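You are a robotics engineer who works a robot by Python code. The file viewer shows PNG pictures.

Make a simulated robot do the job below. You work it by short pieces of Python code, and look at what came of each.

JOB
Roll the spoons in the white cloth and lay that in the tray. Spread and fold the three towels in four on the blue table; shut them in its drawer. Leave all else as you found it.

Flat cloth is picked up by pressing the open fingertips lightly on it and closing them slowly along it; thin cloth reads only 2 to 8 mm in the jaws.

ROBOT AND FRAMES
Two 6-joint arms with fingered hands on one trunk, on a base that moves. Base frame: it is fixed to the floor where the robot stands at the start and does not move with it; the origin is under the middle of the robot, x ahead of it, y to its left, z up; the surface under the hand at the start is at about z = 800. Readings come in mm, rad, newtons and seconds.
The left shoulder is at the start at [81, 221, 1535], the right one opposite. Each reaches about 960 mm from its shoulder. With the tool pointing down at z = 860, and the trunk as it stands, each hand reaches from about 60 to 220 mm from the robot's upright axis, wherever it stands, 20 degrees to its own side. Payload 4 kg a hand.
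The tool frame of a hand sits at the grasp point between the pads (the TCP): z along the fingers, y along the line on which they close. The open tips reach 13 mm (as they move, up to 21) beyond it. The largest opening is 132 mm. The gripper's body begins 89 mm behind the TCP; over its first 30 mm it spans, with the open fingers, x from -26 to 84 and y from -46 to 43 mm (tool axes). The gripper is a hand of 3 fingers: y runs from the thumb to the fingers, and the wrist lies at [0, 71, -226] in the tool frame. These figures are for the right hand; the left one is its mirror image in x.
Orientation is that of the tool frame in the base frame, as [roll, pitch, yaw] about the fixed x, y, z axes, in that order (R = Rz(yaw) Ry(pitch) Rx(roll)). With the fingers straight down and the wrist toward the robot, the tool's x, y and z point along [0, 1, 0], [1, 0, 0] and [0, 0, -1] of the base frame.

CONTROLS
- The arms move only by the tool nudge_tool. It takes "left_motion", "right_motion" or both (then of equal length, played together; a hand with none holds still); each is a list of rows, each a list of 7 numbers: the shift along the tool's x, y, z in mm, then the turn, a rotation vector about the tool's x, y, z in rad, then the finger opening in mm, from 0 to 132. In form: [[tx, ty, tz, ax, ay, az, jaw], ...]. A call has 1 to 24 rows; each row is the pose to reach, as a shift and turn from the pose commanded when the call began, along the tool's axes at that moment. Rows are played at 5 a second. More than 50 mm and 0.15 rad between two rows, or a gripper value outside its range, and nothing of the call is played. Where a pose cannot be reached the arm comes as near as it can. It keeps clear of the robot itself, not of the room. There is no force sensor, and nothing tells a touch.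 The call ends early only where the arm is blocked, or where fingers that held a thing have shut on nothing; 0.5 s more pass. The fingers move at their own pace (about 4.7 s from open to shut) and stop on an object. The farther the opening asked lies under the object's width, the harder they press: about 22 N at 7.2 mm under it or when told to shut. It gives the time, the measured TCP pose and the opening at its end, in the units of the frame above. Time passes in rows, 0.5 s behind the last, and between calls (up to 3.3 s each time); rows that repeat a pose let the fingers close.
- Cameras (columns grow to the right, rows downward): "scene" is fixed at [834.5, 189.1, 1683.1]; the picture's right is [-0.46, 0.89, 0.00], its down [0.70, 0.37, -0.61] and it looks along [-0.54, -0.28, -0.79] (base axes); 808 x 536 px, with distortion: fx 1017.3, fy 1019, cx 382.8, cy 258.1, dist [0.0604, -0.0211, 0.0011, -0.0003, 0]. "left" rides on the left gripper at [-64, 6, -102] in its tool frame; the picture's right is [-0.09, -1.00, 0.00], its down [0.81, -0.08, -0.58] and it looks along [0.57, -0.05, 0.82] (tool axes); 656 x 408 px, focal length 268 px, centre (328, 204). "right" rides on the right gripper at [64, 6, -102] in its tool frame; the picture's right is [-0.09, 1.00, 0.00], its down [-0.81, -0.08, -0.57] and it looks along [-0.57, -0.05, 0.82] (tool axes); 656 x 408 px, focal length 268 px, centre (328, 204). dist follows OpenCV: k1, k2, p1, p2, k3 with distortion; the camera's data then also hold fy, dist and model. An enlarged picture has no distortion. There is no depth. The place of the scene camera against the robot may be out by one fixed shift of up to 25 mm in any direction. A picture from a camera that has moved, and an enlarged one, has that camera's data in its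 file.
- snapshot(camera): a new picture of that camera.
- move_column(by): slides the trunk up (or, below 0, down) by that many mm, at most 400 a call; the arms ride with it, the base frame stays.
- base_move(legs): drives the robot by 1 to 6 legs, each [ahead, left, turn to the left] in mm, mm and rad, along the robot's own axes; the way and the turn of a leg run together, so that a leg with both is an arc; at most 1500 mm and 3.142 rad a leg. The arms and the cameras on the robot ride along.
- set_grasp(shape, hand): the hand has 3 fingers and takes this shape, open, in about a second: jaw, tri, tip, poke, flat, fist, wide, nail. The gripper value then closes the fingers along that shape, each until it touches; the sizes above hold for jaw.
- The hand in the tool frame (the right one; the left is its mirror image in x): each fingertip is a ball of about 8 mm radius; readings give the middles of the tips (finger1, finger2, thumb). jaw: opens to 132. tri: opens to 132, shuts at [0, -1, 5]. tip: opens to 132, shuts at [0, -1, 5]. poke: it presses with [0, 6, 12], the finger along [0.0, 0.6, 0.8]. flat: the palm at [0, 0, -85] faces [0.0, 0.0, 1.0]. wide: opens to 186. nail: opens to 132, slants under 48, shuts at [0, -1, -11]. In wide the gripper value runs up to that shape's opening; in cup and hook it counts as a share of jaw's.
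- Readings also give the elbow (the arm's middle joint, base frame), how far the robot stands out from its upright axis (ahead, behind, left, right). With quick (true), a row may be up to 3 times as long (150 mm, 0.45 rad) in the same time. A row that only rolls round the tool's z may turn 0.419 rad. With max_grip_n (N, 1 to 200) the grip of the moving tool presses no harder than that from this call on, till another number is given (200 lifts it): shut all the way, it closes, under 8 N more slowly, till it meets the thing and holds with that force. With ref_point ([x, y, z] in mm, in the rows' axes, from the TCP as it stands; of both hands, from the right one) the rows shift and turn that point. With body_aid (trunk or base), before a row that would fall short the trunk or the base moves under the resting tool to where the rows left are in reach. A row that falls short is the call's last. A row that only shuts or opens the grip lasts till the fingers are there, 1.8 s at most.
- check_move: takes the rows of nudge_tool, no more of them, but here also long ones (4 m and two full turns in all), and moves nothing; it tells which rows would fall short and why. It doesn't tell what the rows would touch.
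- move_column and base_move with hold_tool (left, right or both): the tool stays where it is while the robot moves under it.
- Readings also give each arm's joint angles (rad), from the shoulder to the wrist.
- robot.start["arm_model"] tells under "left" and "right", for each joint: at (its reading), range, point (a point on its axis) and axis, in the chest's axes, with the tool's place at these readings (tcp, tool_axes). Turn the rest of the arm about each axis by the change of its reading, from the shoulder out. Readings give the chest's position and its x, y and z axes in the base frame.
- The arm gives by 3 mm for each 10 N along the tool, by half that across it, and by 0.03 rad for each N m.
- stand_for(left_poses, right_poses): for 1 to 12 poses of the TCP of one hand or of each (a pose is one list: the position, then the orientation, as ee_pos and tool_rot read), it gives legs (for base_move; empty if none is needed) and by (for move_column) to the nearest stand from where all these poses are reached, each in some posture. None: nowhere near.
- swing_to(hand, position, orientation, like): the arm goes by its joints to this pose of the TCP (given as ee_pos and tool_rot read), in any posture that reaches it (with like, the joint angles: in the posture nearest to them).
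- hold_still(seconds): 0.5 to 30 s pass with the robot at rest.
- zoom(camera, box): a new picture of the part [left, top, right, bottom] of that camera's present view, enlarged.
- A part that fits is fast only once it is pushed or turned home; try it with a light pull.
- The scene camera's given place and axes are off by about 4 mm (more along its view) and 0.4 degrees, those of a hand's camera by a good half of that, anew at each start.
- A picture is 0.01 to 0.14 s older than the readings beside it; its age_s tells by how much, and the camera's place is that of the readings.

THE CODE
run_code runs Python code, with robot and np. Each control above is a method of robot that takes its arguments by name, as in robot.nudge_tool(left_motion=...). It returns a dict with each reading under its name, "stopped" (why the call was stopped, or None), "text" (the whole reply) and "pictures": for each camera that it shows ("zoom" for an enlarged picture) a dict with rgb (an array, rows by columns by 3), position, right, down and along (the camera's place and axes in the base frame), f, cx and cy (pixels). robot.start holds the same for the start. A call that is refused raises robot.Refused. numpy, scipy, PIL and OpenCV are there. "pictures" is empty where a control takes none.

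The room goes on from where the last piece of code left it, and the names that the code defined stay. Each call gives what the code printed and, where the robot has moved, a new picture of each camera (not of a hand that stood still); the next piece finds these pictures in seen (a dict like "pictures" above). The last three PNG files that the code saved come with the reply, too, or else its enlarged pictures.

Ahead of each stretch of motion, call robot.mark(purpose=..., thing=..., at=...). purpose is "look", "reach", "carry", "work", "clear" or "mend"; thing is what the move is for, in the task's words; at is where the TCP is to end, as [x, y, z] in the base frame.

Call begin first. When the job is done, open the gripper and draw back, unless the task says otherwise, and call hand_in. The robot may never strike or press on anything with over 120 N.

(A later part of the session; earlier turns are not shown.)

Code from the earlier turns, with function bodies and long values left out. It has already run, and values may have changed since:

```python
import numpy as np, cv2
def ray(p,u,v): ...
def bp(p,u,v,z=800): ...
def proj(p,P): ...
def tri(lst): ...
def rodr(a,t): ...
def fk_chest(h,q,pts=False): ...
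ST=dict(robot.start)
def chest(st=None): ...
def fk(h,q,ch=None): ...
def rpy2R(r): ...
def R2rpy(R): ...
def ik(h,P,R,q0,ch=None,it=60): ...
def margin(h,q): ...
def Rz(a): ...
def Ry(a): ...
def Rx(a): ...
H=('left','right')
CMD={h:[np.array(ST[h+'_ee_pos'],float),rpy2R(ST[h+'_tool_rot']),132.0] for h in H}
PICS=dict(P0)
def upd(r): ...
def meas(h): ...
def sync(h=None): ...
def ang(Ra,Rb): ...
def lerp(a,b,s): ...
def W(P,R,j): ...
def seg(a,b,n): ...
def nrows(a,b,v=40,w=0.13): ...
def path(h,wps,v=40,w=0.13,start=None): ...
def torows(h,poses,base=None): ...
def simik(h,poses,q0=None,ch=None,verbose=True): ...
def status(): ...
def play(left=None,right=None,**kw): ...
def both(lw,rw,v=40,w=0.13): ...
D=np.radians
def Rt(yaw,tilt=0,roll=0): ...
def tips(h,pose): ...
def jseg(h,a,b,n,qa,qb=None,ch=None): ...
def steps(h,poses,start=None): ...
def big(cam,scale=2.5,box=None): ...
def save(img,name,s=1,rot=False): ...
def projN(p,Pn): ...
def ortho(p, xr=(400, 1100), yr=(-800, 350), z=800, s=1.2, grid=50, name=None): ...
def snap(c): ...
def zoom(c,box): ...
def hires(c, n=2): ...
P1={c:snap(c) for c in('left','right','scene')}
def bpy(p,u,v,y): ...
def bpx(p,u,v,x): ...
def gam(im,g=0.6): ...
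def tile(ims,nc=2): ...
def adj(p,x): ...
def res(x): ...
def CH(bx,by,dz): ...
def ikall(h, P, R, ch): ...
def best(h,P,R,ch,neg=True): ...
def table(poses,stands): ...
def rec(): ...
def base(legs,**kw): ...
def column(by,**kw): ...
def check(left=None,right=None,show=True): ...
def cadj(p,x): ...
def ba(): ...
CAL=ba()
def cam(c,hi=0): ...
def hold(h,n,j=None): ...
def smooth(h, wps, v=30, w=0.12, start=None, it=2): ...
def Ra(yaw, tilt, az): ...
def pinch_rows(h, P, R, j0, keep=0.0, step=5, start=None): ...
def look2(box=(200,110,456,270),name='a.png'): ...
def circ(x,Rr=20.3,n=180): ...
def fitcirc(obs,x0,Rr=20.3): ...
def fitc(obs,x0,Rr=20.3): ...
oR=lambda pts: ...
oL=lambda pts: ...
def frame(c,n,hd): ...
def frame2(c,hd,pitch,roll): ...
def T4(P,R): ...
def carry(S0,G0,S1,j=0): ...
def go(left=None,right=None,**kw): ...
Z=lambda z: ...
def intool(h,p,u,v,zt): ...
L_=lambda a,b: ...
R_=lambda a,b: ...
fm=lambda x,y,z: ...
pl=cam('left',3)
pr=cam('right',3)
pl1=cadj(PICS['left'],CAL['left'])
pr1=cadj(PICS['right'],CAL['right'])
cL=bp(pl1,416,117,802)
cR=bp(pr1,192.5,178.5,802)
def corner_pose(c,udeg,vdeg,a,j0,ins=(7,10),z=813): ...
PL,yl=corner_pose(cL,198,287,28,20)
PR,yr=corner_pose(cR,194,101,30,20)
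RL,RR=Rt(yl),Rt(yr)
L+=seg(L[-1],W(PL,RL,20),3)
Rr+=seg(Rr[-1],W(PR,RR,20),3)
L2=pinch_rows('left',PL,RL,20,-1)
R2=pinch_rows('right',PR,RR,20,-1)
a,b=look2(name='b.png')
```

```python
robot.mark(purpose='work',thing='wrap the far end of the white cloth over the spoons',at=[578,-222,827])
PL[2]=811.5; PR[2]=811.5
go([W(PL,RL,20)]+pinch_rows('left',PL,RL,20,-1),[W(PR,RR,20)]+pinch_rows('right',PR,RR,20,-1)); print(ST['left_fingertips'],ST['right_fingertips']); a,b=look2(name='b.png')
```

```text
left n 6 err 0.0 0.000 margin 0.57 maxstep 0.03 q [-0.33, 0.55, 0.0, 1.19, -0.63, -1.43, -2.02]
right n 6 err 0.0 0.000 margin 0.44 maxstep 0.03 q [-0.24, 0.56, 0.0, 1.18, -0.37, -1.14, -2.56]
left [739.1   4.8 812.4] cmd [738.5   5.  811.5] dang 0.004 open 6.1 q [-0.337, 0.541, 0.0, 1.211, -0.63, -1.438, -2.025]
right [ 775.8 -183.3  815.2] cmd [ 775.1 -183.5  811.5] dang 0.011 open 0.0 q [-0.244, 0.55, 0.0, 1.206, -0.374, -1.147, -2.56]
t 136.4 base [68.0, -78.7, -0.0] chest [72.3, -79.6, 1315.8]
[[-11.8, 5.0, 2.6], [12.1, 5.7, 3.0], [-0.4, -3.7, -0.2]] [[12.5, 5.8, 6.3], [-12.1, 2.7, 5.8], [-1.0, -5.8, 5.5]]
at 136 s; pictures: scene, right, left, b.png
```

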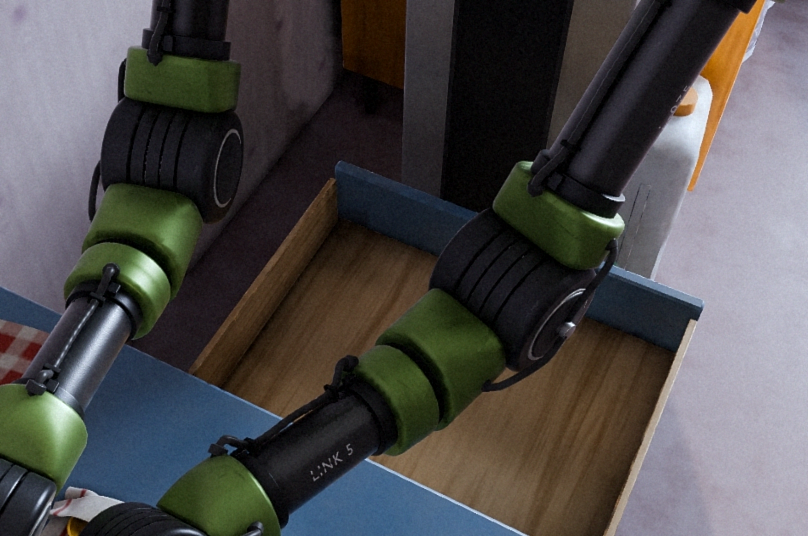

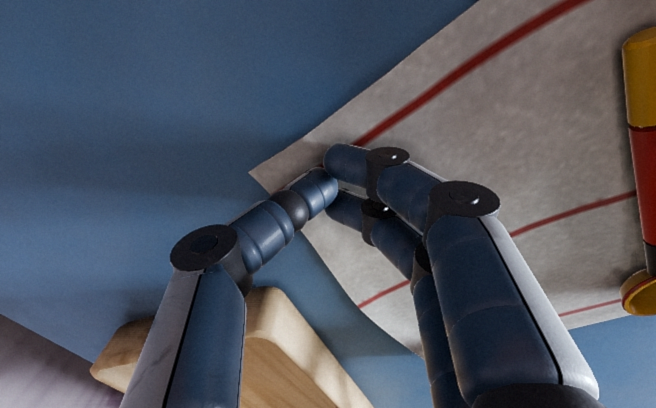

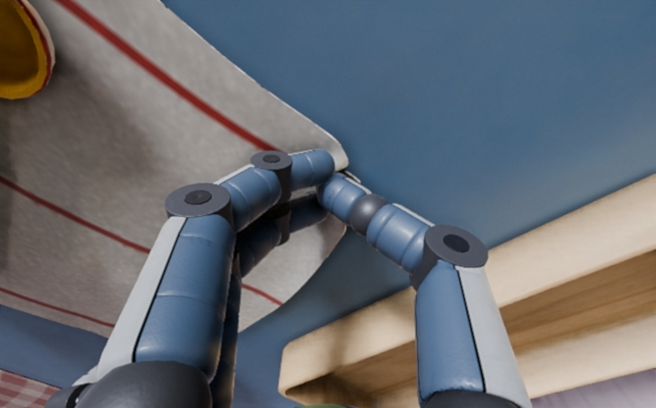

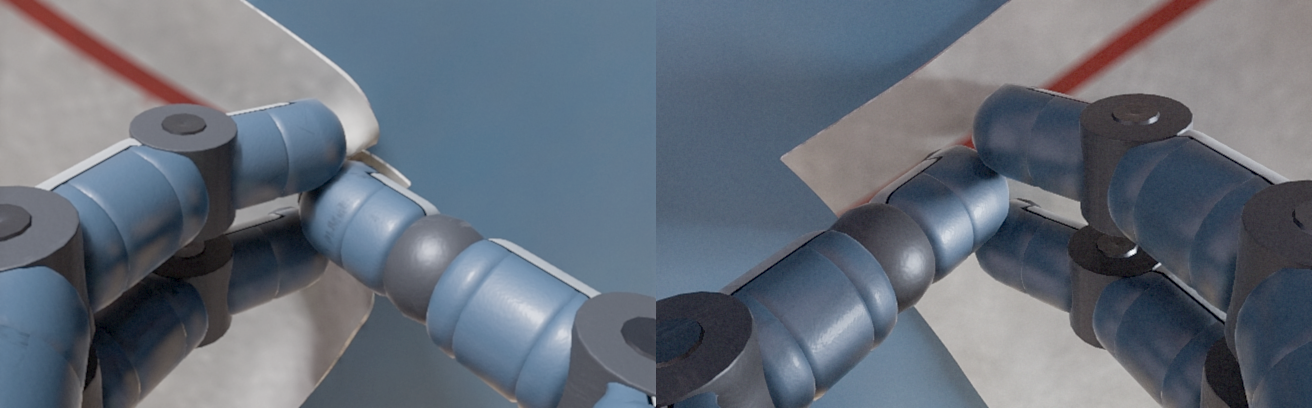

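```python
robot.mark(purpose='mend',thing='far right corner of the white cloth',at=[780,-185,812])
pr1=cam('right'); cR=bp(pr1,249,172,802); print(cR)
PR,yr=corner_pose(cR,194,101,30,24,z=812); RR=Ra(yr,3,yr)   # fingers point toward tool +y: the thumb side sinks
print(tips('right',W(PR,RR,24)))
P0_=CMD['right'][0]
Rr=[W(P0_+[0,0,9],RR,0),W(PR+[0,0,8],RR,24),W(PR+[0,0,8],RR,24),W(PR+[0,0,4],RR,24),W(PR,RR,24),W(PR,RR,24)]+pinch_rows('right',PR,RR,24,-1,step=4)
go(None,Rr,max_grip_n=15); print(ST['right_fingertips']); a,b=look2(name='b.png')
```

```text
[ 810.2 -199.2  802. ]
[[ 758.5 -190.6  808.1]
 [ 765.4 -167.7  808.1]
 [ 801.2 -191.   806.9]]
right n 13 err 0.0 0.000 margin 0.42 maxstep 0.06 q [-0.23, 0.58, 0.0, 1.15, -0.33, -1.17, -2.57]
left [739.6   4.8 812.7] cmd [738.5   5.  811.5] dang 0.004 open 3.2 q [-0.335, 0.541, 0.0, 1.215, -0.63, -1.44, -2.025]
right [ 771.5 -181.5  812.5] cmd [ 771.3 -182.   812. ] dang 0.003 open 6.3 q [-0.237, 0.574, 0.0, 1.171, -0.335, -1.185, -2.578]
t 139.6 base [68.0, -78.7, -0.0] chest [73.2, -79.6, 1315.7]
[[12.5, 5.8, 3.2], [-11.6, 4.9, 3.3], [0.4, -5.6, 0.9]]
at 140 s; pictures: scene, right, b.png
```

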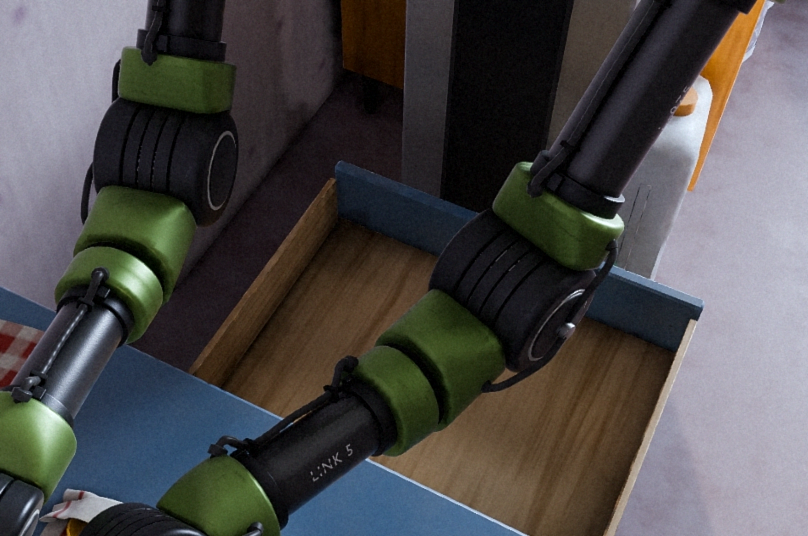

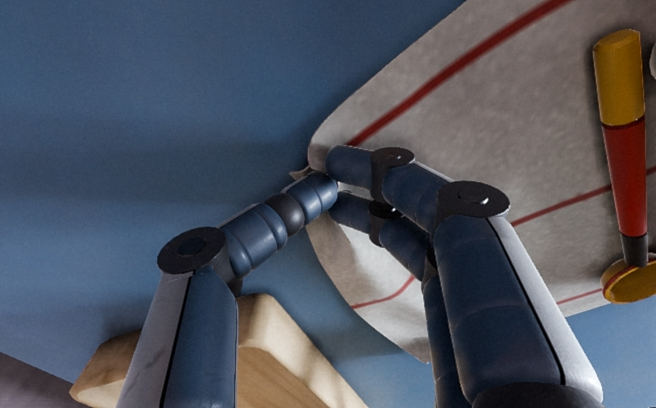

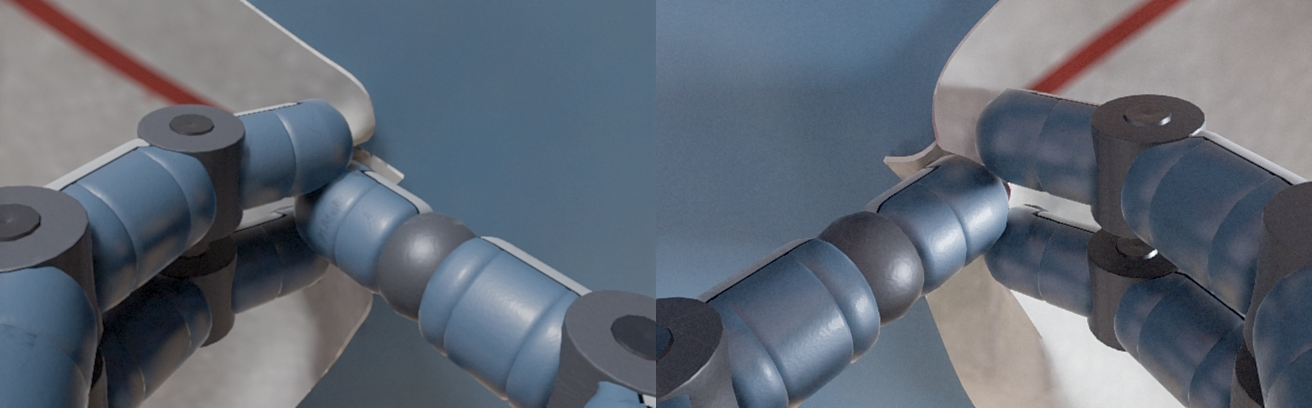

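```python
robot.mark(purpose='work',thing='wrap the far end of the white cloth over the spoons',at=[567,-218,829])
nv=np.array([.985,.174,0]); av=np.array([-.174,.985,0]); O=np.array([640,-113,0])
arc=[(114,822),(108,842),(90,873),(55,900),(10,911),(-30,905),(-65,876),(-84,846),(-89,826)]
def arcw(h,al,y0,y1):
    out=[]
    for i,(n_,z) in enumerate(arc):
        s=(i+1)/len(arc); out.append(W(O+n_*nv+al*av+[0,0,z+3],Ra(y0+(y1-y0)*s,14*s,10),0))
    return out
L,Rr=both(arcw('left',99.5,-134,-144),arcw('right',-90.5,163,170),v=18)
print(len(L)); k=int(len(L)*0.62)
go(L[:k],Rr[:k]); look2((100,110,556,394))
```

```text
21
left n 13 err 0.0 0.000 margin 0.31 maxstep 0.08 q [-0.52, 0.23, 0.0, 1.95, -0.74, -1.7, -2.19]
right n 13 err 0.0 0.000 margin 0.29 maxstep 0.10 q [-0.26, 0.17, 0.0, 2.02, -0.32, -1.41, -2.72]
left [606.5 -17.6 909.9] cmd [606.3 -17.9 910. ] dang 0.006 open 2.9 q [-0.52, 0.23, 0.0, 1.953, -0.749, -1.705, -2.194]
right [ 639.  -205.   909.4] cmd [ 639.3 -205.   910. ] dang 0.007 open 5.9 q [-0.267, 0.169, 0.0, 2.032, -0.321, -1.415, -2.721]
t 142.8 base [68.0, -78.7, -0.0] chest [72.5, -79.7, 1315.7]
at 143 s; pictures: scene, right, left, a.png
```

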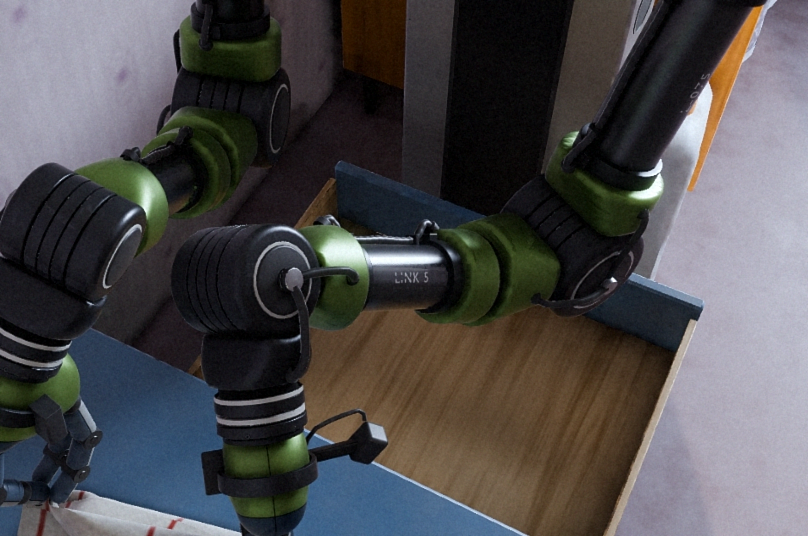

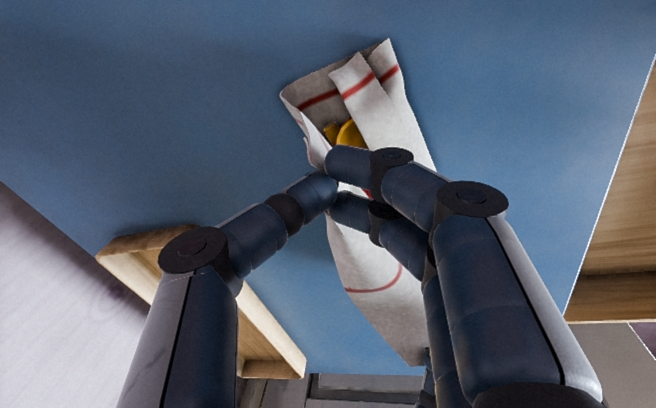

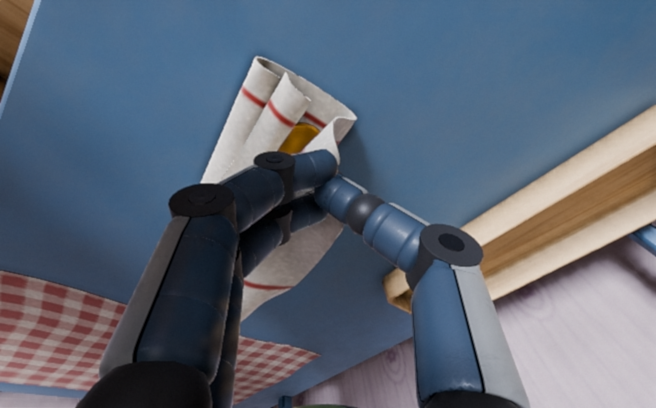

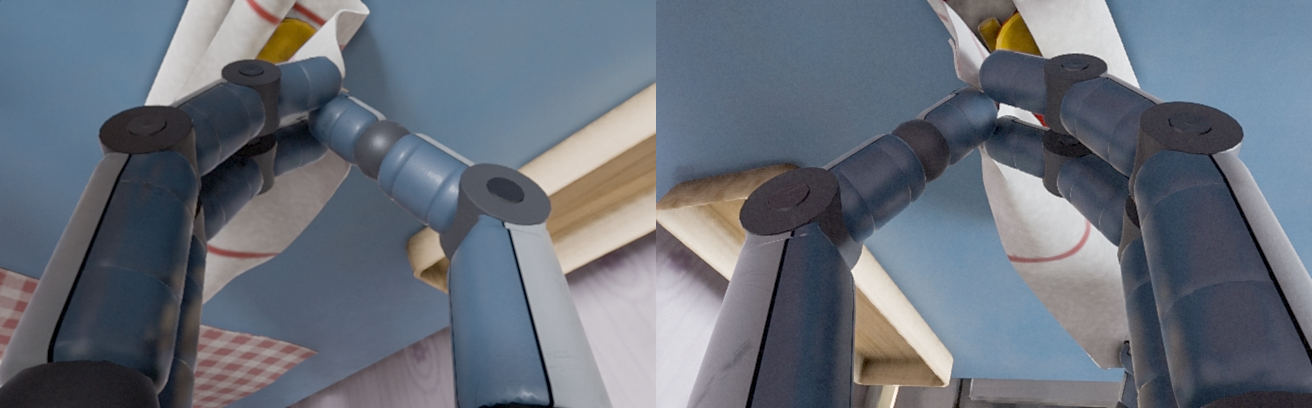

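```python
arc=[(-52,895),(-76,872),(-92,845),(-98,826)]
def arcw2(al,y):
    return [W(O+n_*nv+al*av+[0,0,z+3],Ra(y,10+i*1.5,10),0) for i,(n_,z) in enumerate(arc)]
L,Rr=both(arcw2(101,-143),arcw2(-92,169),v=14)
go(L,Rr); look2((100,60,556,344))
```

```text
left n 11 err 0.0 0.000 margin 0.31 maxstep 0.04 q [-0.7, -0.06, 0.0, 2.01, -0.86, -1.56, -1.93]
right n 11 err 0.0 0.000 margin 0.27 maxstep 0.04 q [-0.28, -0.19, 0.0, 2.13, -0.36, -1.08, -2.61]
left [525.8 -30.4 829.1] cmd [525.9 -30.6 829. ] dang 0.005 open 2.9 q [-0.7, -0.061, 0.0, 2.016, -0.862, -1.553, -1.927]
right [ 558.9 -220.4  829.2] cmd [ 559.5 -220.7  829. ] dang 0.006 open 5.9 q [-0.288, -0.19, 0.0, 2.142, -0.368, -1.082, -2.608]
t 145.5 base [68.0, -78.7, -0.0] chest [71.0, -79.8, 1315.7]
at 146 s; pictures: scene, right, left, a.png
```

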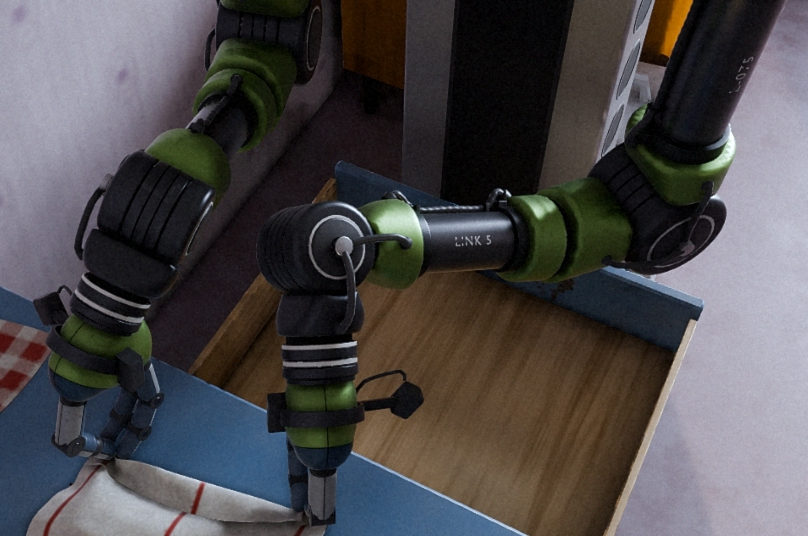

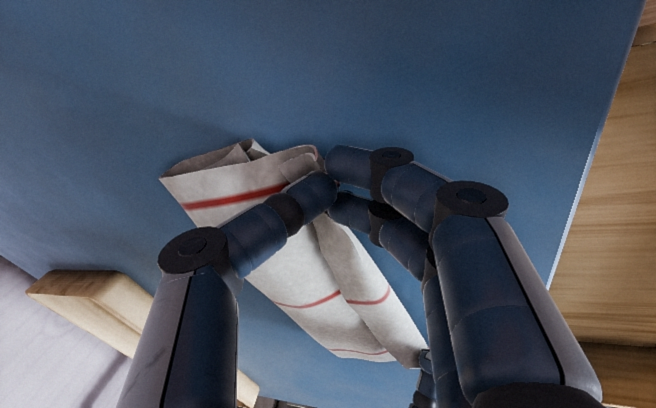

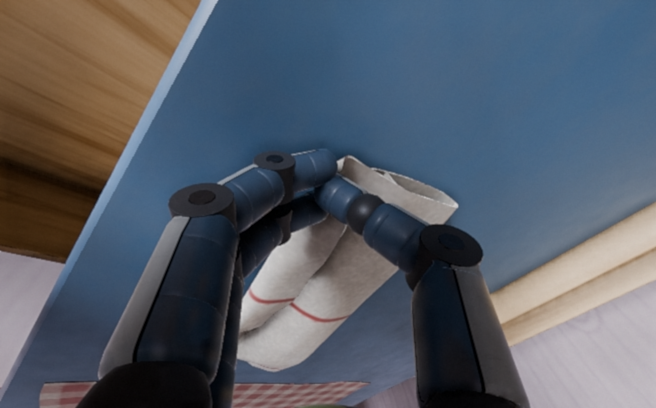

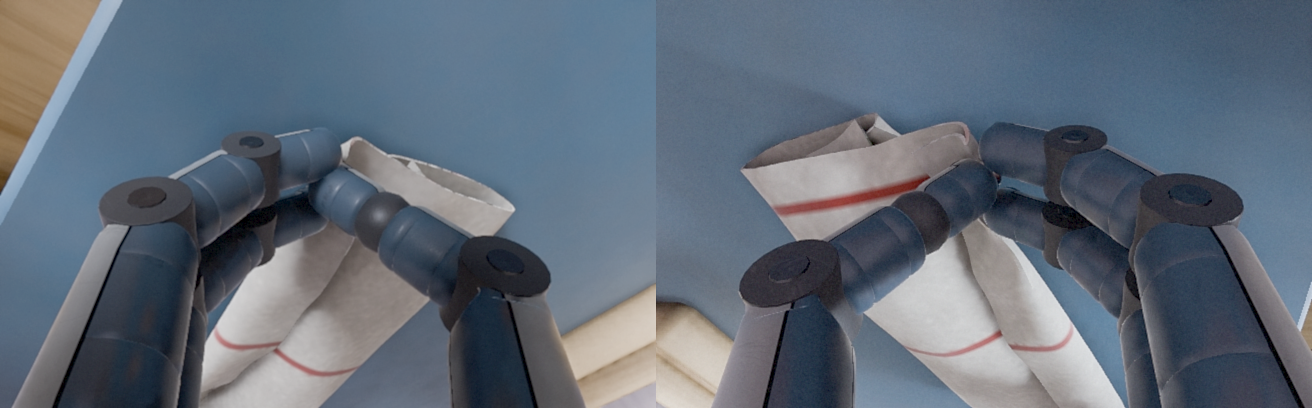

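```python
def at(n_,al,z): return O+n_*nv+al*av+[0,0,z]
RL,RR=CMD['left'][1],CMD['right'][1]
lw=[W(at(-97,101,819),RL,0),W(at(-97,101,819),RL,20),W(at(-100,103,845),RL,24),W(at(-45,85,895),Rt(-168),90)]
rw=[W(at(-96,-92,820),RR,0),W(at(-96,-92,820),RR,20),W(at(-99,-94,847),RR,24),W(at(-35,-78,895),Rt(182),90)]
L,Rr=both(lw[:2],rw[:2],v=6); go(L,Rr)
robot.mark(purpose='reach',thing='rolled white cloth with the spoons',at=[620,-190,815])
L,Rr=both(lw[2:],rw[2:],v=18); go(L,Rr)
pl=cam('left',3); pr=cam('right',3)
a=ortho(pl,(480,720),(-280,50),z=815,s=2.2,grid=20); b=ortho(pr,(480,720),(-280,50),z=815,s=2.2,grid=20)
save(gam(np.hstack([a,b])),'a.png'); save(gam(np.vstack([pl['rgb'][100:1100,400:1600],pr['rgb'][100:1100,400:1600]])),'b.png',0.8)
```

```text
left n 3 err 0.0 0.000 margin 0.46 maxstep 0.02 q [-0.69, -0.06, 0.0, 1.98, -0.86, -1.53, -1.91]
right n 3 err 0.0 0.000 margin 0.40 maxstep 0.02 q [-0.28, -0.18, 0.0, 2.1, -0.37, -1.05, -2.6]
left [527.1 -29.9 819.2] cmd [526.9 -30.4 819. ] dang 0.005 open 18.6 q [-0.696, -0.066, 0.0, 1.993, -0.86, -1.532, -1.906]
right [ 561.1 -220.2  819.8] cmd [ 561.4 -220.3  820. ] dang 0.006 open 20.3 q [-0.286, -0.192, 0.0, 2.114, -0.372, -1.056, -2.599]
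t 147.4 base [68.0, -78.7, -0.0] chest [71.0, -79.7, 1315.7]
left n 7 err 0.0 0.000 margin 0.40 maxstep 0.14 q [-0.49, 0.2, 0.0, 1.98, -0.42, -1.61, -2.59]
right n 7 err 0.0 0.000 margin 0.04 maxstep 0.09 q [-0.25, 0.2, 0.0, 1.98, -0.14, -1.49, -2.97]
left [581.6 -36.7 894.9] cmd [580.9 -37.1 895. ] dang 0.006 open 89.5 q [-0.492, 0.188, 0.0, 2.0, -0.429, -1.609, -2.592]
right [ 619.1 -195.6  894.8] cmd [ 619.1 -195.9  895. ] dang 0.002 open 90.6 q [-0.251, 0.19, 0.0, 1.997, -0.138, -1.499, -2.965]
t 149.9 base [68.0, -78.7, -0.0] chest [72.5, -79.6, 1315.7]
at 150 s; pictures: scene, right, left, a.png, b.png
```

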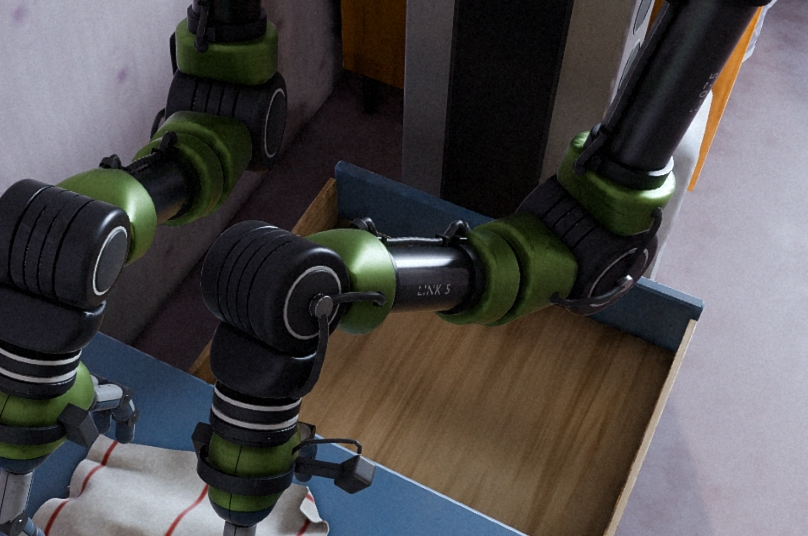

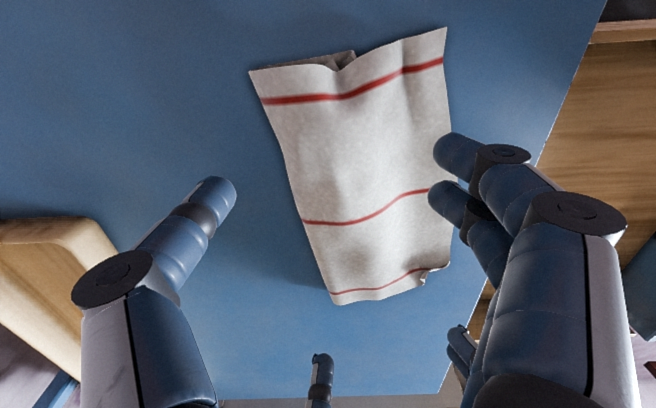

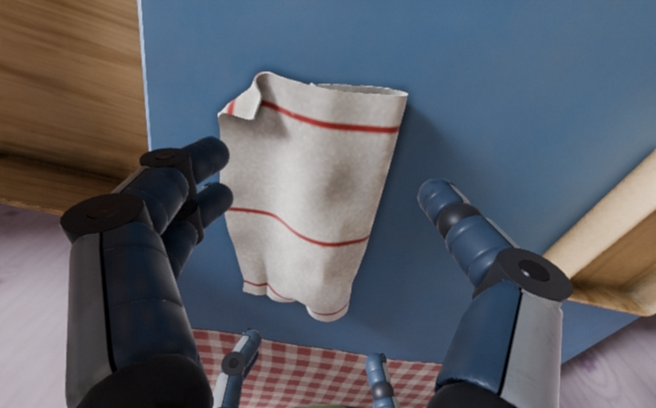

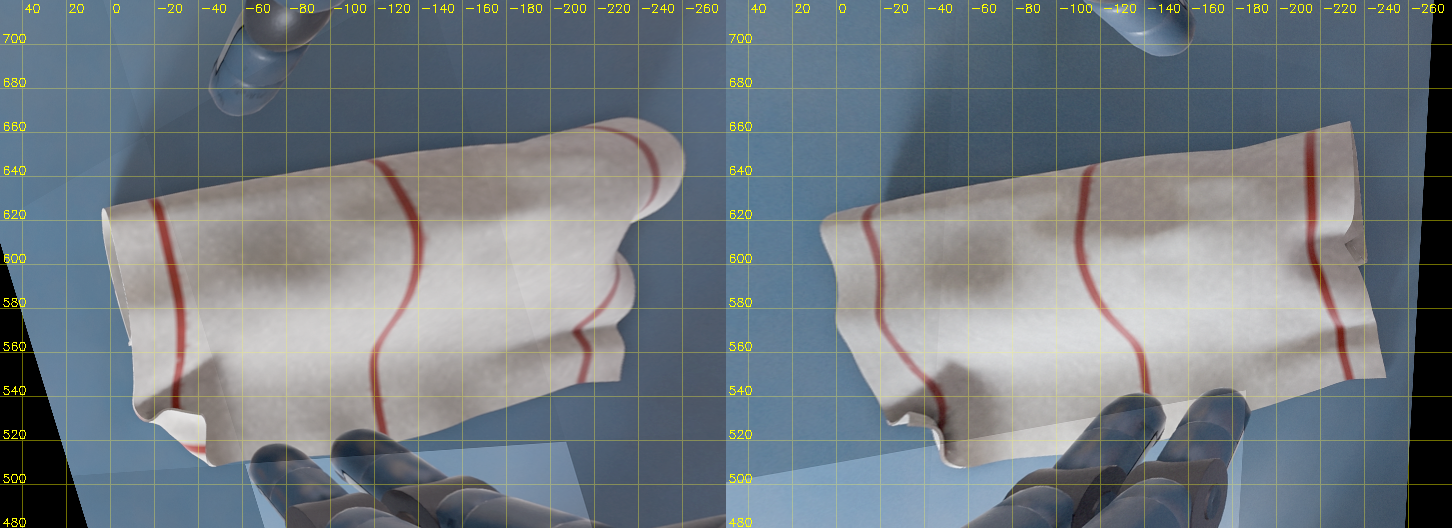

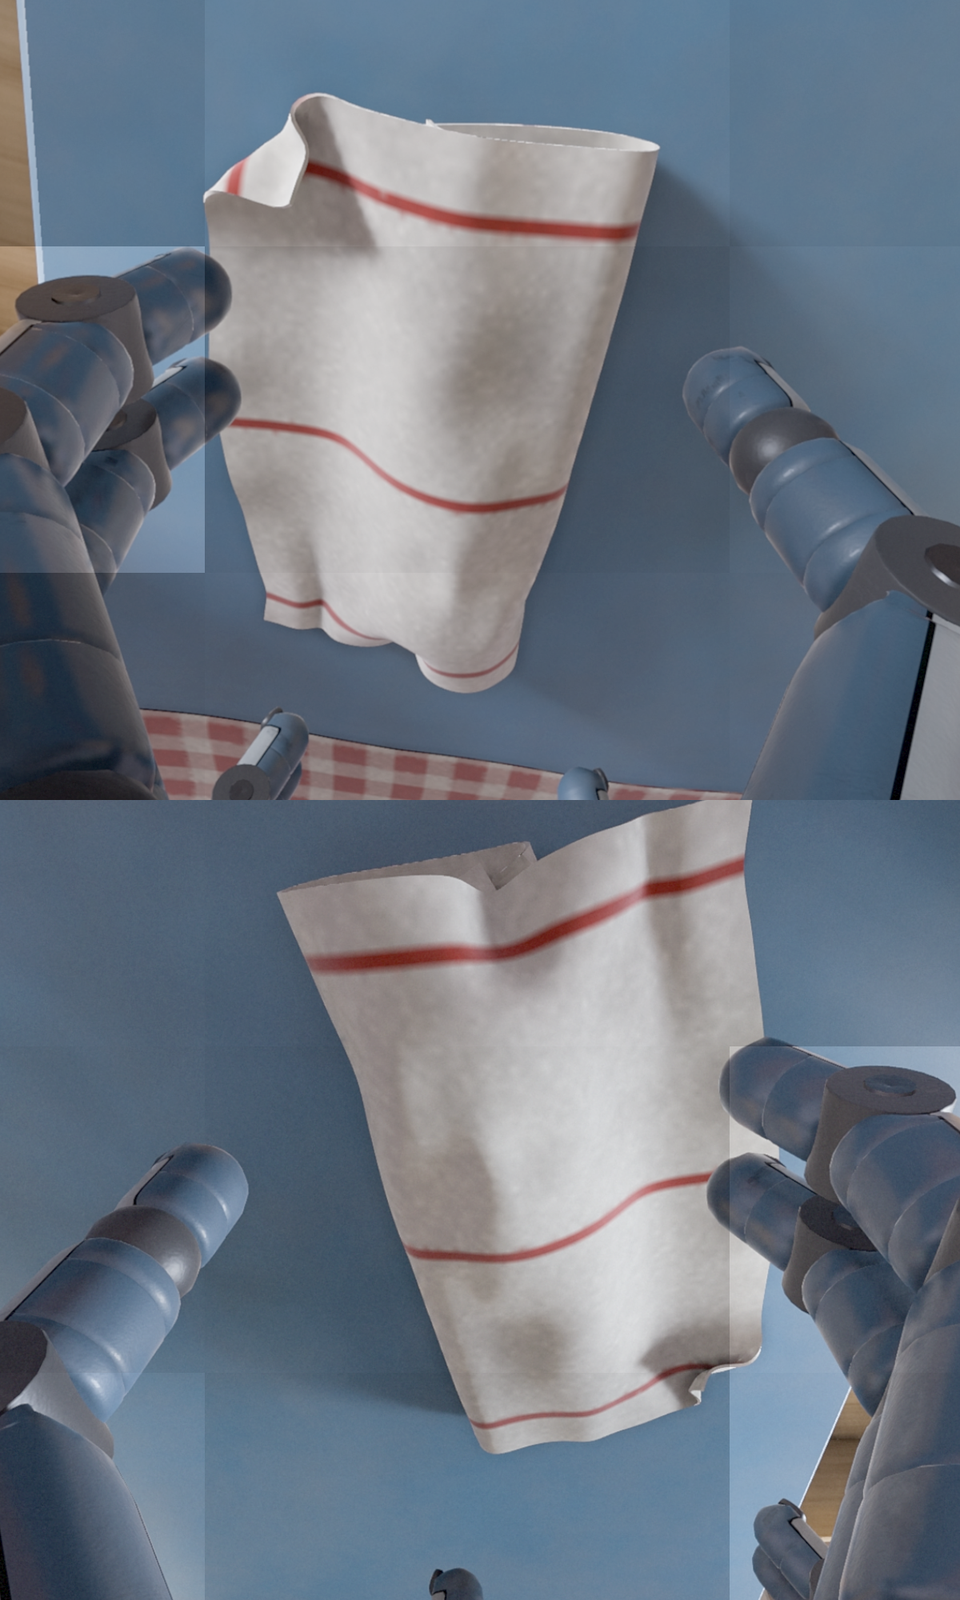

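```python
pL,pR=P1['left'],P1['right']; l1=cadj(pL,CAL['left'])
for n,(u,v) in dict(NLo=(879,482),NRo=(481,507),FRo=(538,579),FLo=(876,558),Nmid=(680,492),Fmid=(700,568)).items(): print(n,[bp(l1,u/2.4,v/2.4,z) for z in (834,838)])
print('foot',bp(l1,680/2.4,461/2.4,800.5),'floor far',[bp(l1,700/2.4,541/2.4,z) for z in (804,808)])
print(tri([(l1,540/2.4,578/2.4),(cadj(pR,CAL['right']),1078/2.4,469/2.4)]))
for bx,by,dz in ((68,-79,-300),(68,-79,-380),(88,-40,-380),(88,0,-380),(88,0,-300)):
    s=''
    for h,P,yaw in (('left',[945,102,862],-170),('right',[945,-42,862],174),('left',[908,102,835],-170),('right',[908,-42,835],174)):
        for tl in range(0,50,3):
            q,ep,er=ik(h,P,Ra(yaw,tl,0),[0,1.0,0,.6,-.3,-.8,-2.7],CH(bx,by,dz),50)
            if ep<1 and q[3]>0.25: s+=' %s tilt %d m%.2f |'%(h[0],tl,margin(h,q)); break
        else: s+=' %s -- |'%h[0]
    print(bx,by,dz,s)
```

```text
NLo [array([846.2, 232.4, 834. ]), array([840.9, 231.7, 838. ])]
NRo [array([ 842.7, -124.1,  834. ]), array([ 837.5, -120.6,  838. ])]
FRo [array([ 974.4, -123.3,  834. ]), array([ 967.7, -119.8,  838. ])]
FLo [array([975.6, 234.3, 834. ]), array([968.9, 233.6, 838. ])]
Nmid [array([840.8,  56.8, 834. ]), array([835.6,  58.2, 838. ])]
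Fmid [array([973.1,  50.3, 834. ]), array([966.4,  51.7, 838. ])]
foot [838.1  55.  800.5] floor far [array([967.5,  49.7, 804. ]), array([961.4,  51. , 808. ])]
(array([ 969.9, -118.9,  836.1]), [np.float64(0.3765941704236398), np.float64(0.37659417042334803)])
68 -79 -300  l tilt 9 m0.21 | r tilt 24 m0.30 | l tilt 0 m0.18 | r tilt 15 m0.45 |
68 -79 -380  l tilt 3 m0.17 | r tilt 18 m0.37 | l tilt 0 m0.13 | r tilt 9 m0.45 |
88 -40 -380  l tilt 0 m0.21 | r tilt 9 m0.39 | l tilt 0 m0.17 | r tilt 0 m0.35 |
88 0 -380  l tilt 3 m0.27 | r tilt 6 m0.30 | l tilt 0 m0.24 | r tilt 0 m0.26 |
88 0 -300  l tilt 6 m0.34 | r tilt 9 m0.39 | l tilt 0 m0.30 | r tilt 0 m0.34 |
at 150 s; pictures: none, as the robot has not moved
```

```python
RL=Ra(-164,2,-164); RR=Ra(176,2,176)
PL=np.array([596,-47,814.3]); PR=np.array([624,-187,814.3])
L,Rr=both([W(PL+[0,0,45],RL,88)],[W(PR+[0,0,45],RR,80)],v=20); go(L,Rr)
base([[10,69,0]],hold_tool='both'); column(-90,hold_tool='both'); CMD['left'][2]=88; CMD['right'][2]=80
L,Rr=both([W(PL,RL,88)],[W(PR,RR,80)],v=9); print(tips('left',L[-1]),tips('right',Rr[-1])); go(L,Rr); look2((120,60,536,320))
```

```text
left n 3 err 0.0 0.000 margin 0.42 maxstep 0.06 q [-0.49, 0.22, 0.0, 1.84, -0.44, -1.56, -2.48]
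right n 3 err 0.0 0.000 margin 0.08 maxstep 0.05 q [-0.28, 0.2, 0.0, 1.88, -0.21, -1.44, -2.84]
left [595.6 -47.1 859. ] cmd [596.  -47.  859.3] dang 0.007 open 87.0 q [-0.494, 0.216, 0.0, 1.854, -0.445, -1.562, -2.487]
right [ 623.7 -186.5  857.9] cmd [ 624.  -187.   859.3] dang 0.005 open 78.5 q [-0.283, 0.19, 0.0, 1.885, -0.218, -1.445, -2.836]
t 151.1 base [68.0, -78.7, -0.0] chest [72.4, -79.7, 1315.7]
base None [79.8, -11.6, -0.005]
column None [82.7, -10.7, 1225.5]
[[548.7 -73.  811.1]
 [542.1 -50.  811.1]
 [646.3 -32.6 808.5]] [[ 574.6 -195.6  811. ]
 [ 576.3 -171.6  811. ]
 [ 672.2 -190.4  808.6]]
left n 6 err 0.0 0.000 margin 0.23 maxstep 0.02 q [-0.63, 0.34, 0.0, 1.82, -0.51, -1.69, -2.42]
right n 6 err 0.4 0.004 margin 0.00 maxstep 0.03 q [-0.12, 0.2, 0.0, 2.03, -0.12, -1.57, -2.99]
left [596.  -46.8 814.6] cmd [596.  -47.  814.3] dang 0.005 open 86.6 q [-0.634, 0.333, 0.0, 1.829, -0.513, -1.693, -2.421]
right [ 623.9 -186.6  814.8] cmd [ 624.  -187.   814.3] dang 0.007 open 79.2 q [-0.124, 0.188, 0.0, 2.039, -0.12, -1.567, -2.993]
t 157.1 base [79.8, -11.6, -0.005] chest [81.7, -10.6, 1225.7]
at 157 s; pictures: scene, right, left, a.png
```

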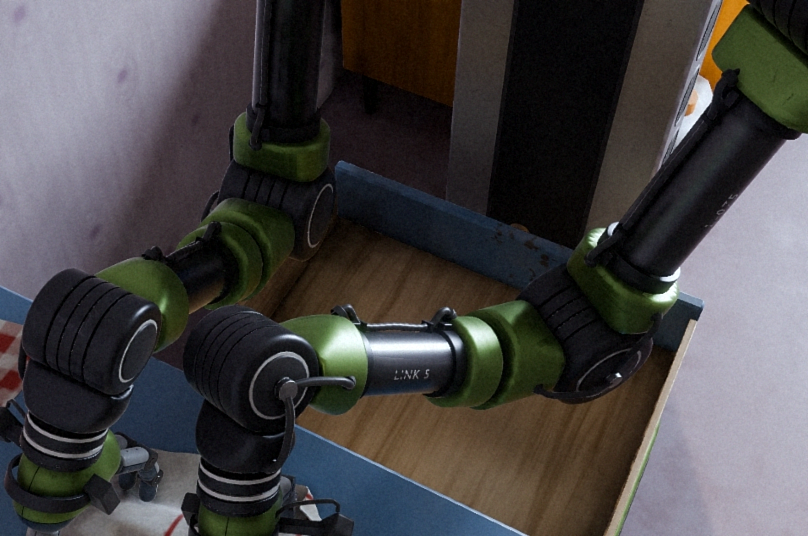

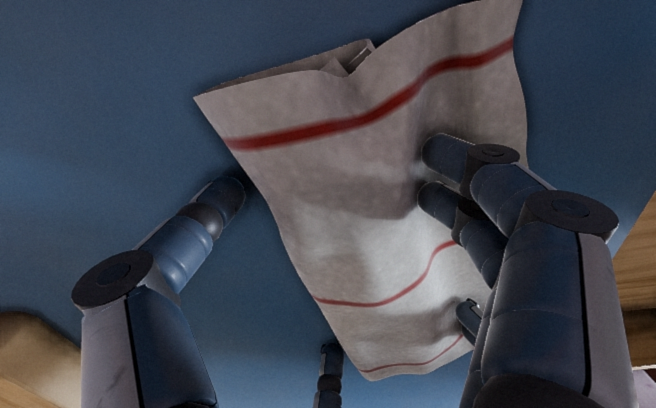

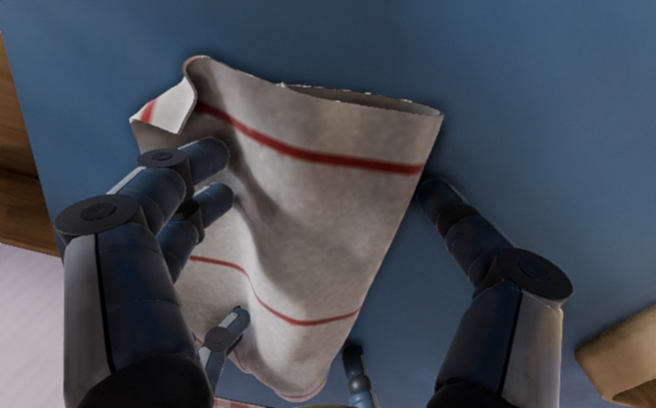

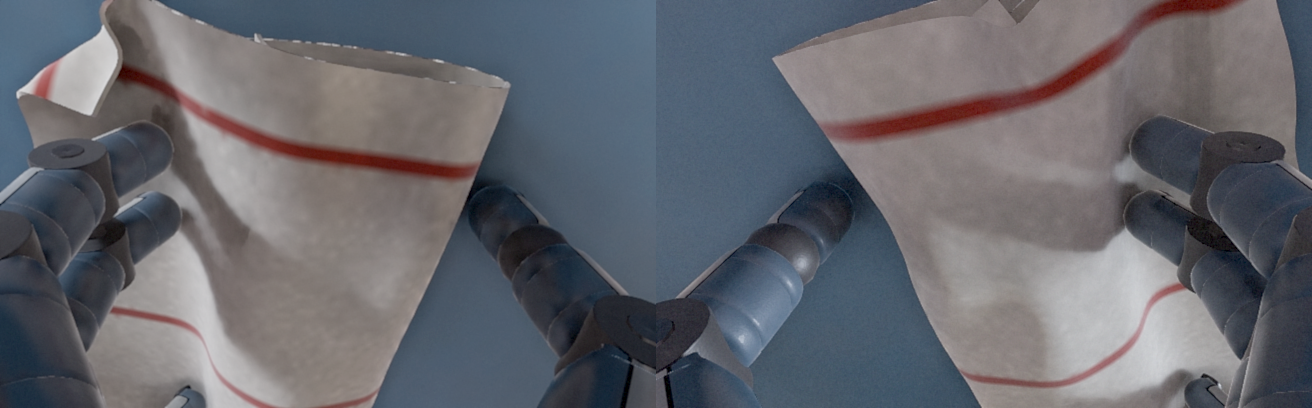

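```python
js=np.linspace(0,1,11)[1:]
L=[W(PL,RL,88+(30-88)*s) for s in js]; Rr=[W(PR,RR,80+(28-80)*s) for s in js]
L+=[L[-1]]; Rr+=[Rr[-1]]
go(L,Rr,max_grip_n=8); print(ST['left_fingertips'],ST['right_fingertips']); look2((120,60,536,320))
```

```text
left n 11 err 0.0 0.000 margin 0.32 maxstep 0.01 q [-0.63, 0.34, 0.0, 1.82, -0.51, -1.69, -2.42]
right n 11 err 0.0 0.000 margin 0.01 maxstep 0.02 q [-0.12, 0.2, 0.0, 2.02, -0.12, -1.57, -2.99]
left [596.1 -46.7 813.9] cmd [596.  -47.  814.3] dang 0.005 open 28.9 q [-0.632, 0.333, 0.0, 1.829, -0.508, -1.695, -2.421]
right [ 623.8 -186.6  814.1] cmd [ 624.  -187.   814.3] dang 0.006 open 32.5 q [-0.124, 0.188, 0.0, 2.039, -0.12, -1.567, -2.993]
t 160.5 base [79.8, -11.6, -0.005] chest [82.3, -10.6, 1225.5]
[[-11.8, 19.6, 3.9], [12.4, 21.4, 3.9], [-0.5, -19.9, 4.1]] [[11.9, 25.2, 5.3], [-11.8, 21.2, 4.5], [0.2, -22.5, 2.3]]
at 161 s; pictures: scene, right, left, a.png
```

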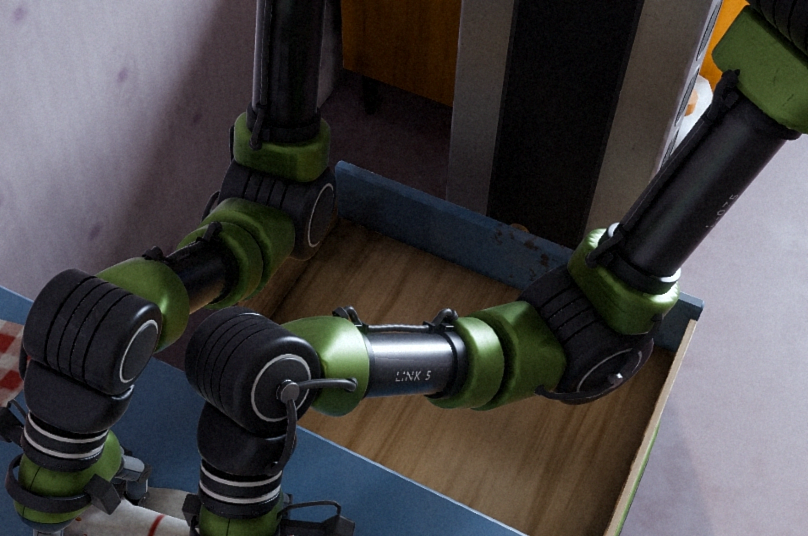

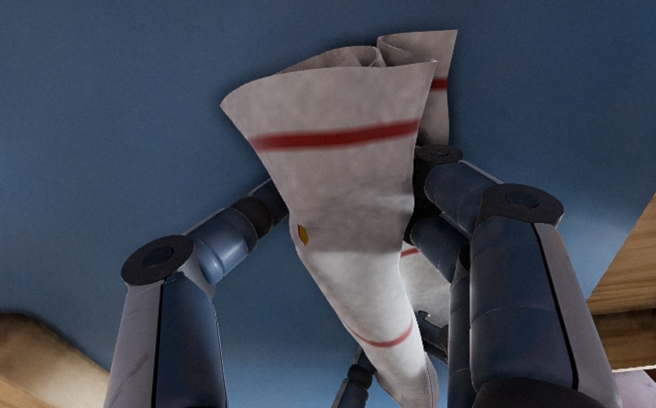

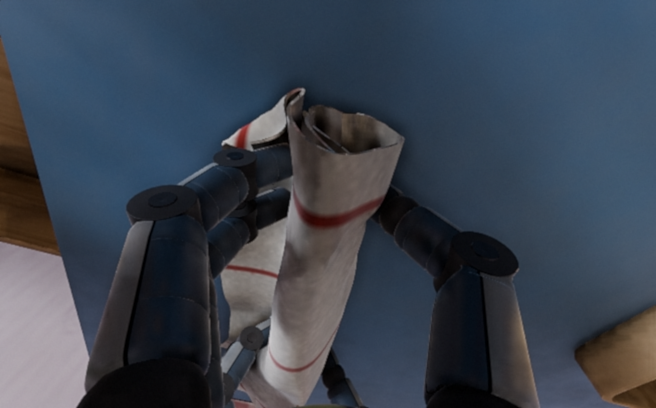

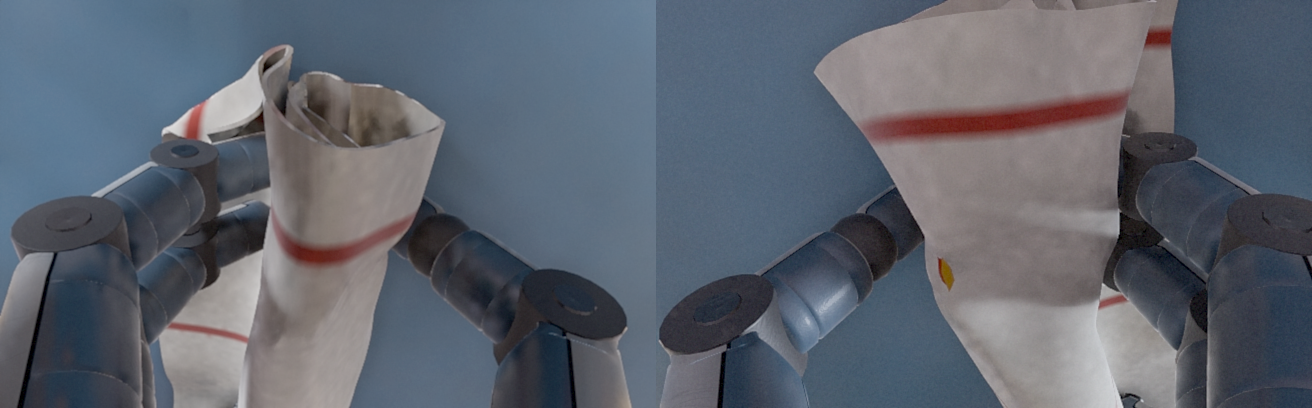

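```python
robot.mark(purpose='carry',thing='rolled white cloth with the spoons into the tray',at=[905,-35,828])
go(hold('left',1,22)+hold('left',1,22),hold('right',2,24)); print(ST['left_fingertips'],ST['right_fingertips'])
L,Rr=both([W(PL+[6,1,36],RL,22)],[W(PR+[6,3,36],Ra(175,2,175),24)],v=7); go(L,Rr); print(ST['left_fingertips'],ST['right_fingertips']); look2((120,60,536,320))
```

```text
left n 2 err 0.0 0.000 margin 0.32 maxstep 0.01 q [-0.63, 0.34, 0.0, 1.82, -0.51, -1.69, -2.42]
right n 2 err 0.0 0.000 margin 0.01 maxstep 0.01 q [-0.12, 0.2, 0.0, 2.02, -0.12, -1.57, -2.99]
left [596.1 -46.8 814.3] cmd [596.  -47.  814.3] dang 0.007 open 23.8 q [-0.63, 0.335, 0.0, 1.829, -0.506, -1.696, -2.421]
right [ 623.7 -186.5  814.2] cmd [ 624.  -187.   814.3] dang 0.006 open 29.6 q [-0.124, 0.188, 0.0, 2.039, -0.12, -1.567, -2.993]
t 161.9 base [79.8, -11.6, -0.005] chest [82.1, -10.6, 1225.5]
[[-12.3, 17.3, 4.1], [11.7, 20.1, 5.7], [-0.1, -17.5, 3.1]] [[11.9, 25.2, 5.3], [-12.2, 20.9, 3.5], [-0.5, -21.1, 3.0]]
left n 6 err 0.0 0.000 margin 0.24 maxstep 0.01 q [-0.62, 0.4, 0.0, 1.85, -0.51, -1.76, -2.47]
right n 6 err 0.0 0.000 margin 0.01 maxstep 0.02 q [-0.13, 0.27, 0.0, 2.05, -0.13, -1.66, -2.98]
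left [602.1 -45.7 850. ] cmd [602.  -46.  850.3] dang 0.005 open 19.9 q [-0.623, 0.391, 0.0, 1.862, -0.511, -1.77, -2.47]
right [ 629.7 -183.8  849.9] cmd [ 630.  -184.   850.3] dang 0.006 open 28.9 q [-0.126, 0.258, 0.0, 2.066, -0.126, -1.669, -2.985]
t 163.7 base [79.8, -11.6, -0.005] chest [82.7, -10.7, 1225.5]
[[-12.6, 17.4, 5.8], [12.0, 20.5, 6.6], [0.3, -20.4, 4.4]] [[12.1, 24.3, 4.7], [-12.2, 20.9, 3.5], [-0.2, -22.0, 4.0]]
at 164 s; pictures: scene, right, left, a.png
```

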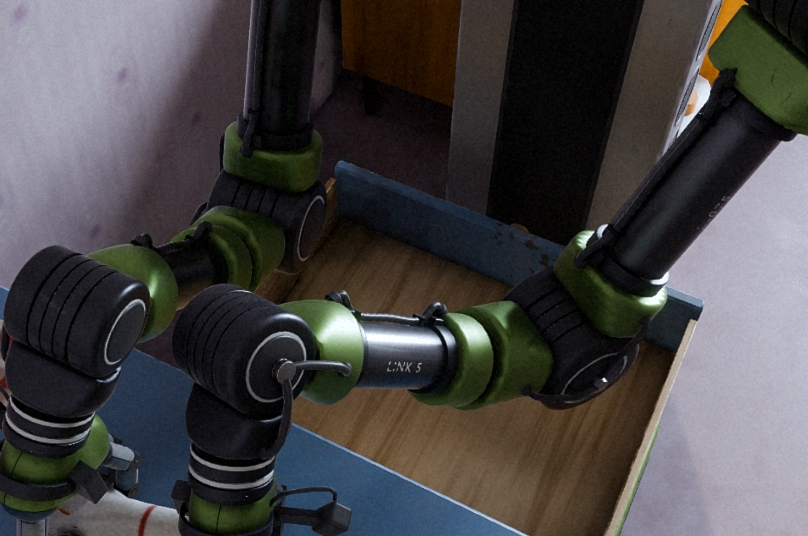

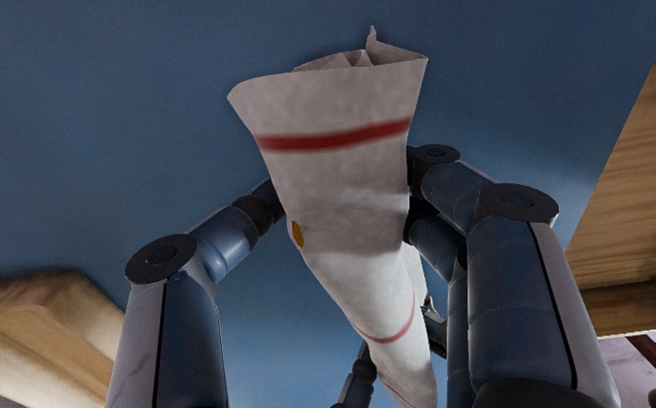

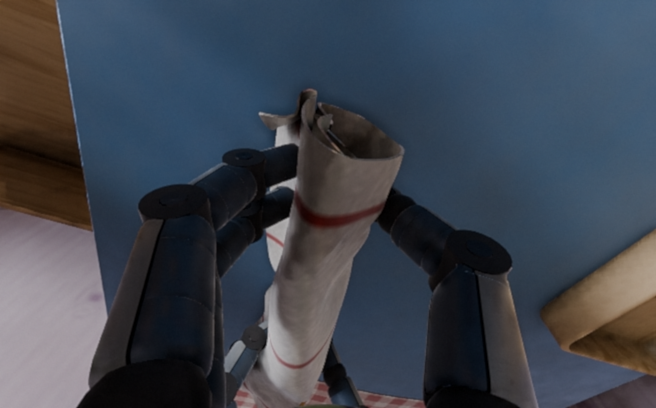

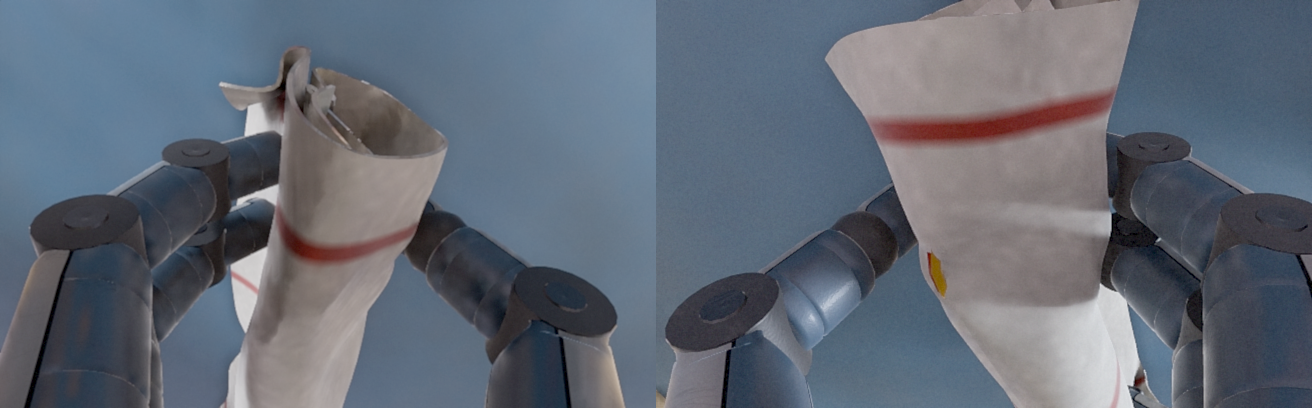

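```python
def rigid(c0,c1,dyaw,tilt=0):
    Rm=Ry(D(-tilt))@Rz(D(dyaw)); out=[]
    for h in H:
        P,R,j=G_[h]; out.append(W(np.array(c1)+Rm@(P-c0),Rm@R,j))
    return out
G_={h:[x.copy() if hasattr(x,'copy') else x for x in CMD[h]] for h in H}
c0=(G_['left'][0]+G_['right'][0])/2
wp=[rigid(c0,[660,-85,885],-2.5,1),rigid(c0,[800,0,902],-8,5),rigid(c0,[900,38,902],-11,9),rigid(c0,[943,42,885],-11.3,11),rigid(c0,[945,42,862],-11.3,11)]
L,Rr=both([w[0] for w in wp],[w[1] for w in wp],v=24)
if check(L,Rr): go(L,Rr); look2((120,60,536,320))
```

```text
left n 19 err 0.0 0.000 margin 0.12 maxstep 0.18 q [-0.15, 1.05, 0.0, 0.63, -0.22, -0.85, -2.83]
right n 19 err 21.3 0.023 margin 0.04 maxstep 0.29 q [-0.31, 1.09, 0.0, 0.57, -0.48, -0.93, -2.39]
BAD right [np.float64(21.285647541543348), np.float64(0.02315473045993763), np.float64(0.04285643509856829), np.float64(0.29303174763580303)] [np.float64(23.08679276123039), np.float64(0.01764853013083996)]
at 164 s; pictures: none, as the robot has not moved
```

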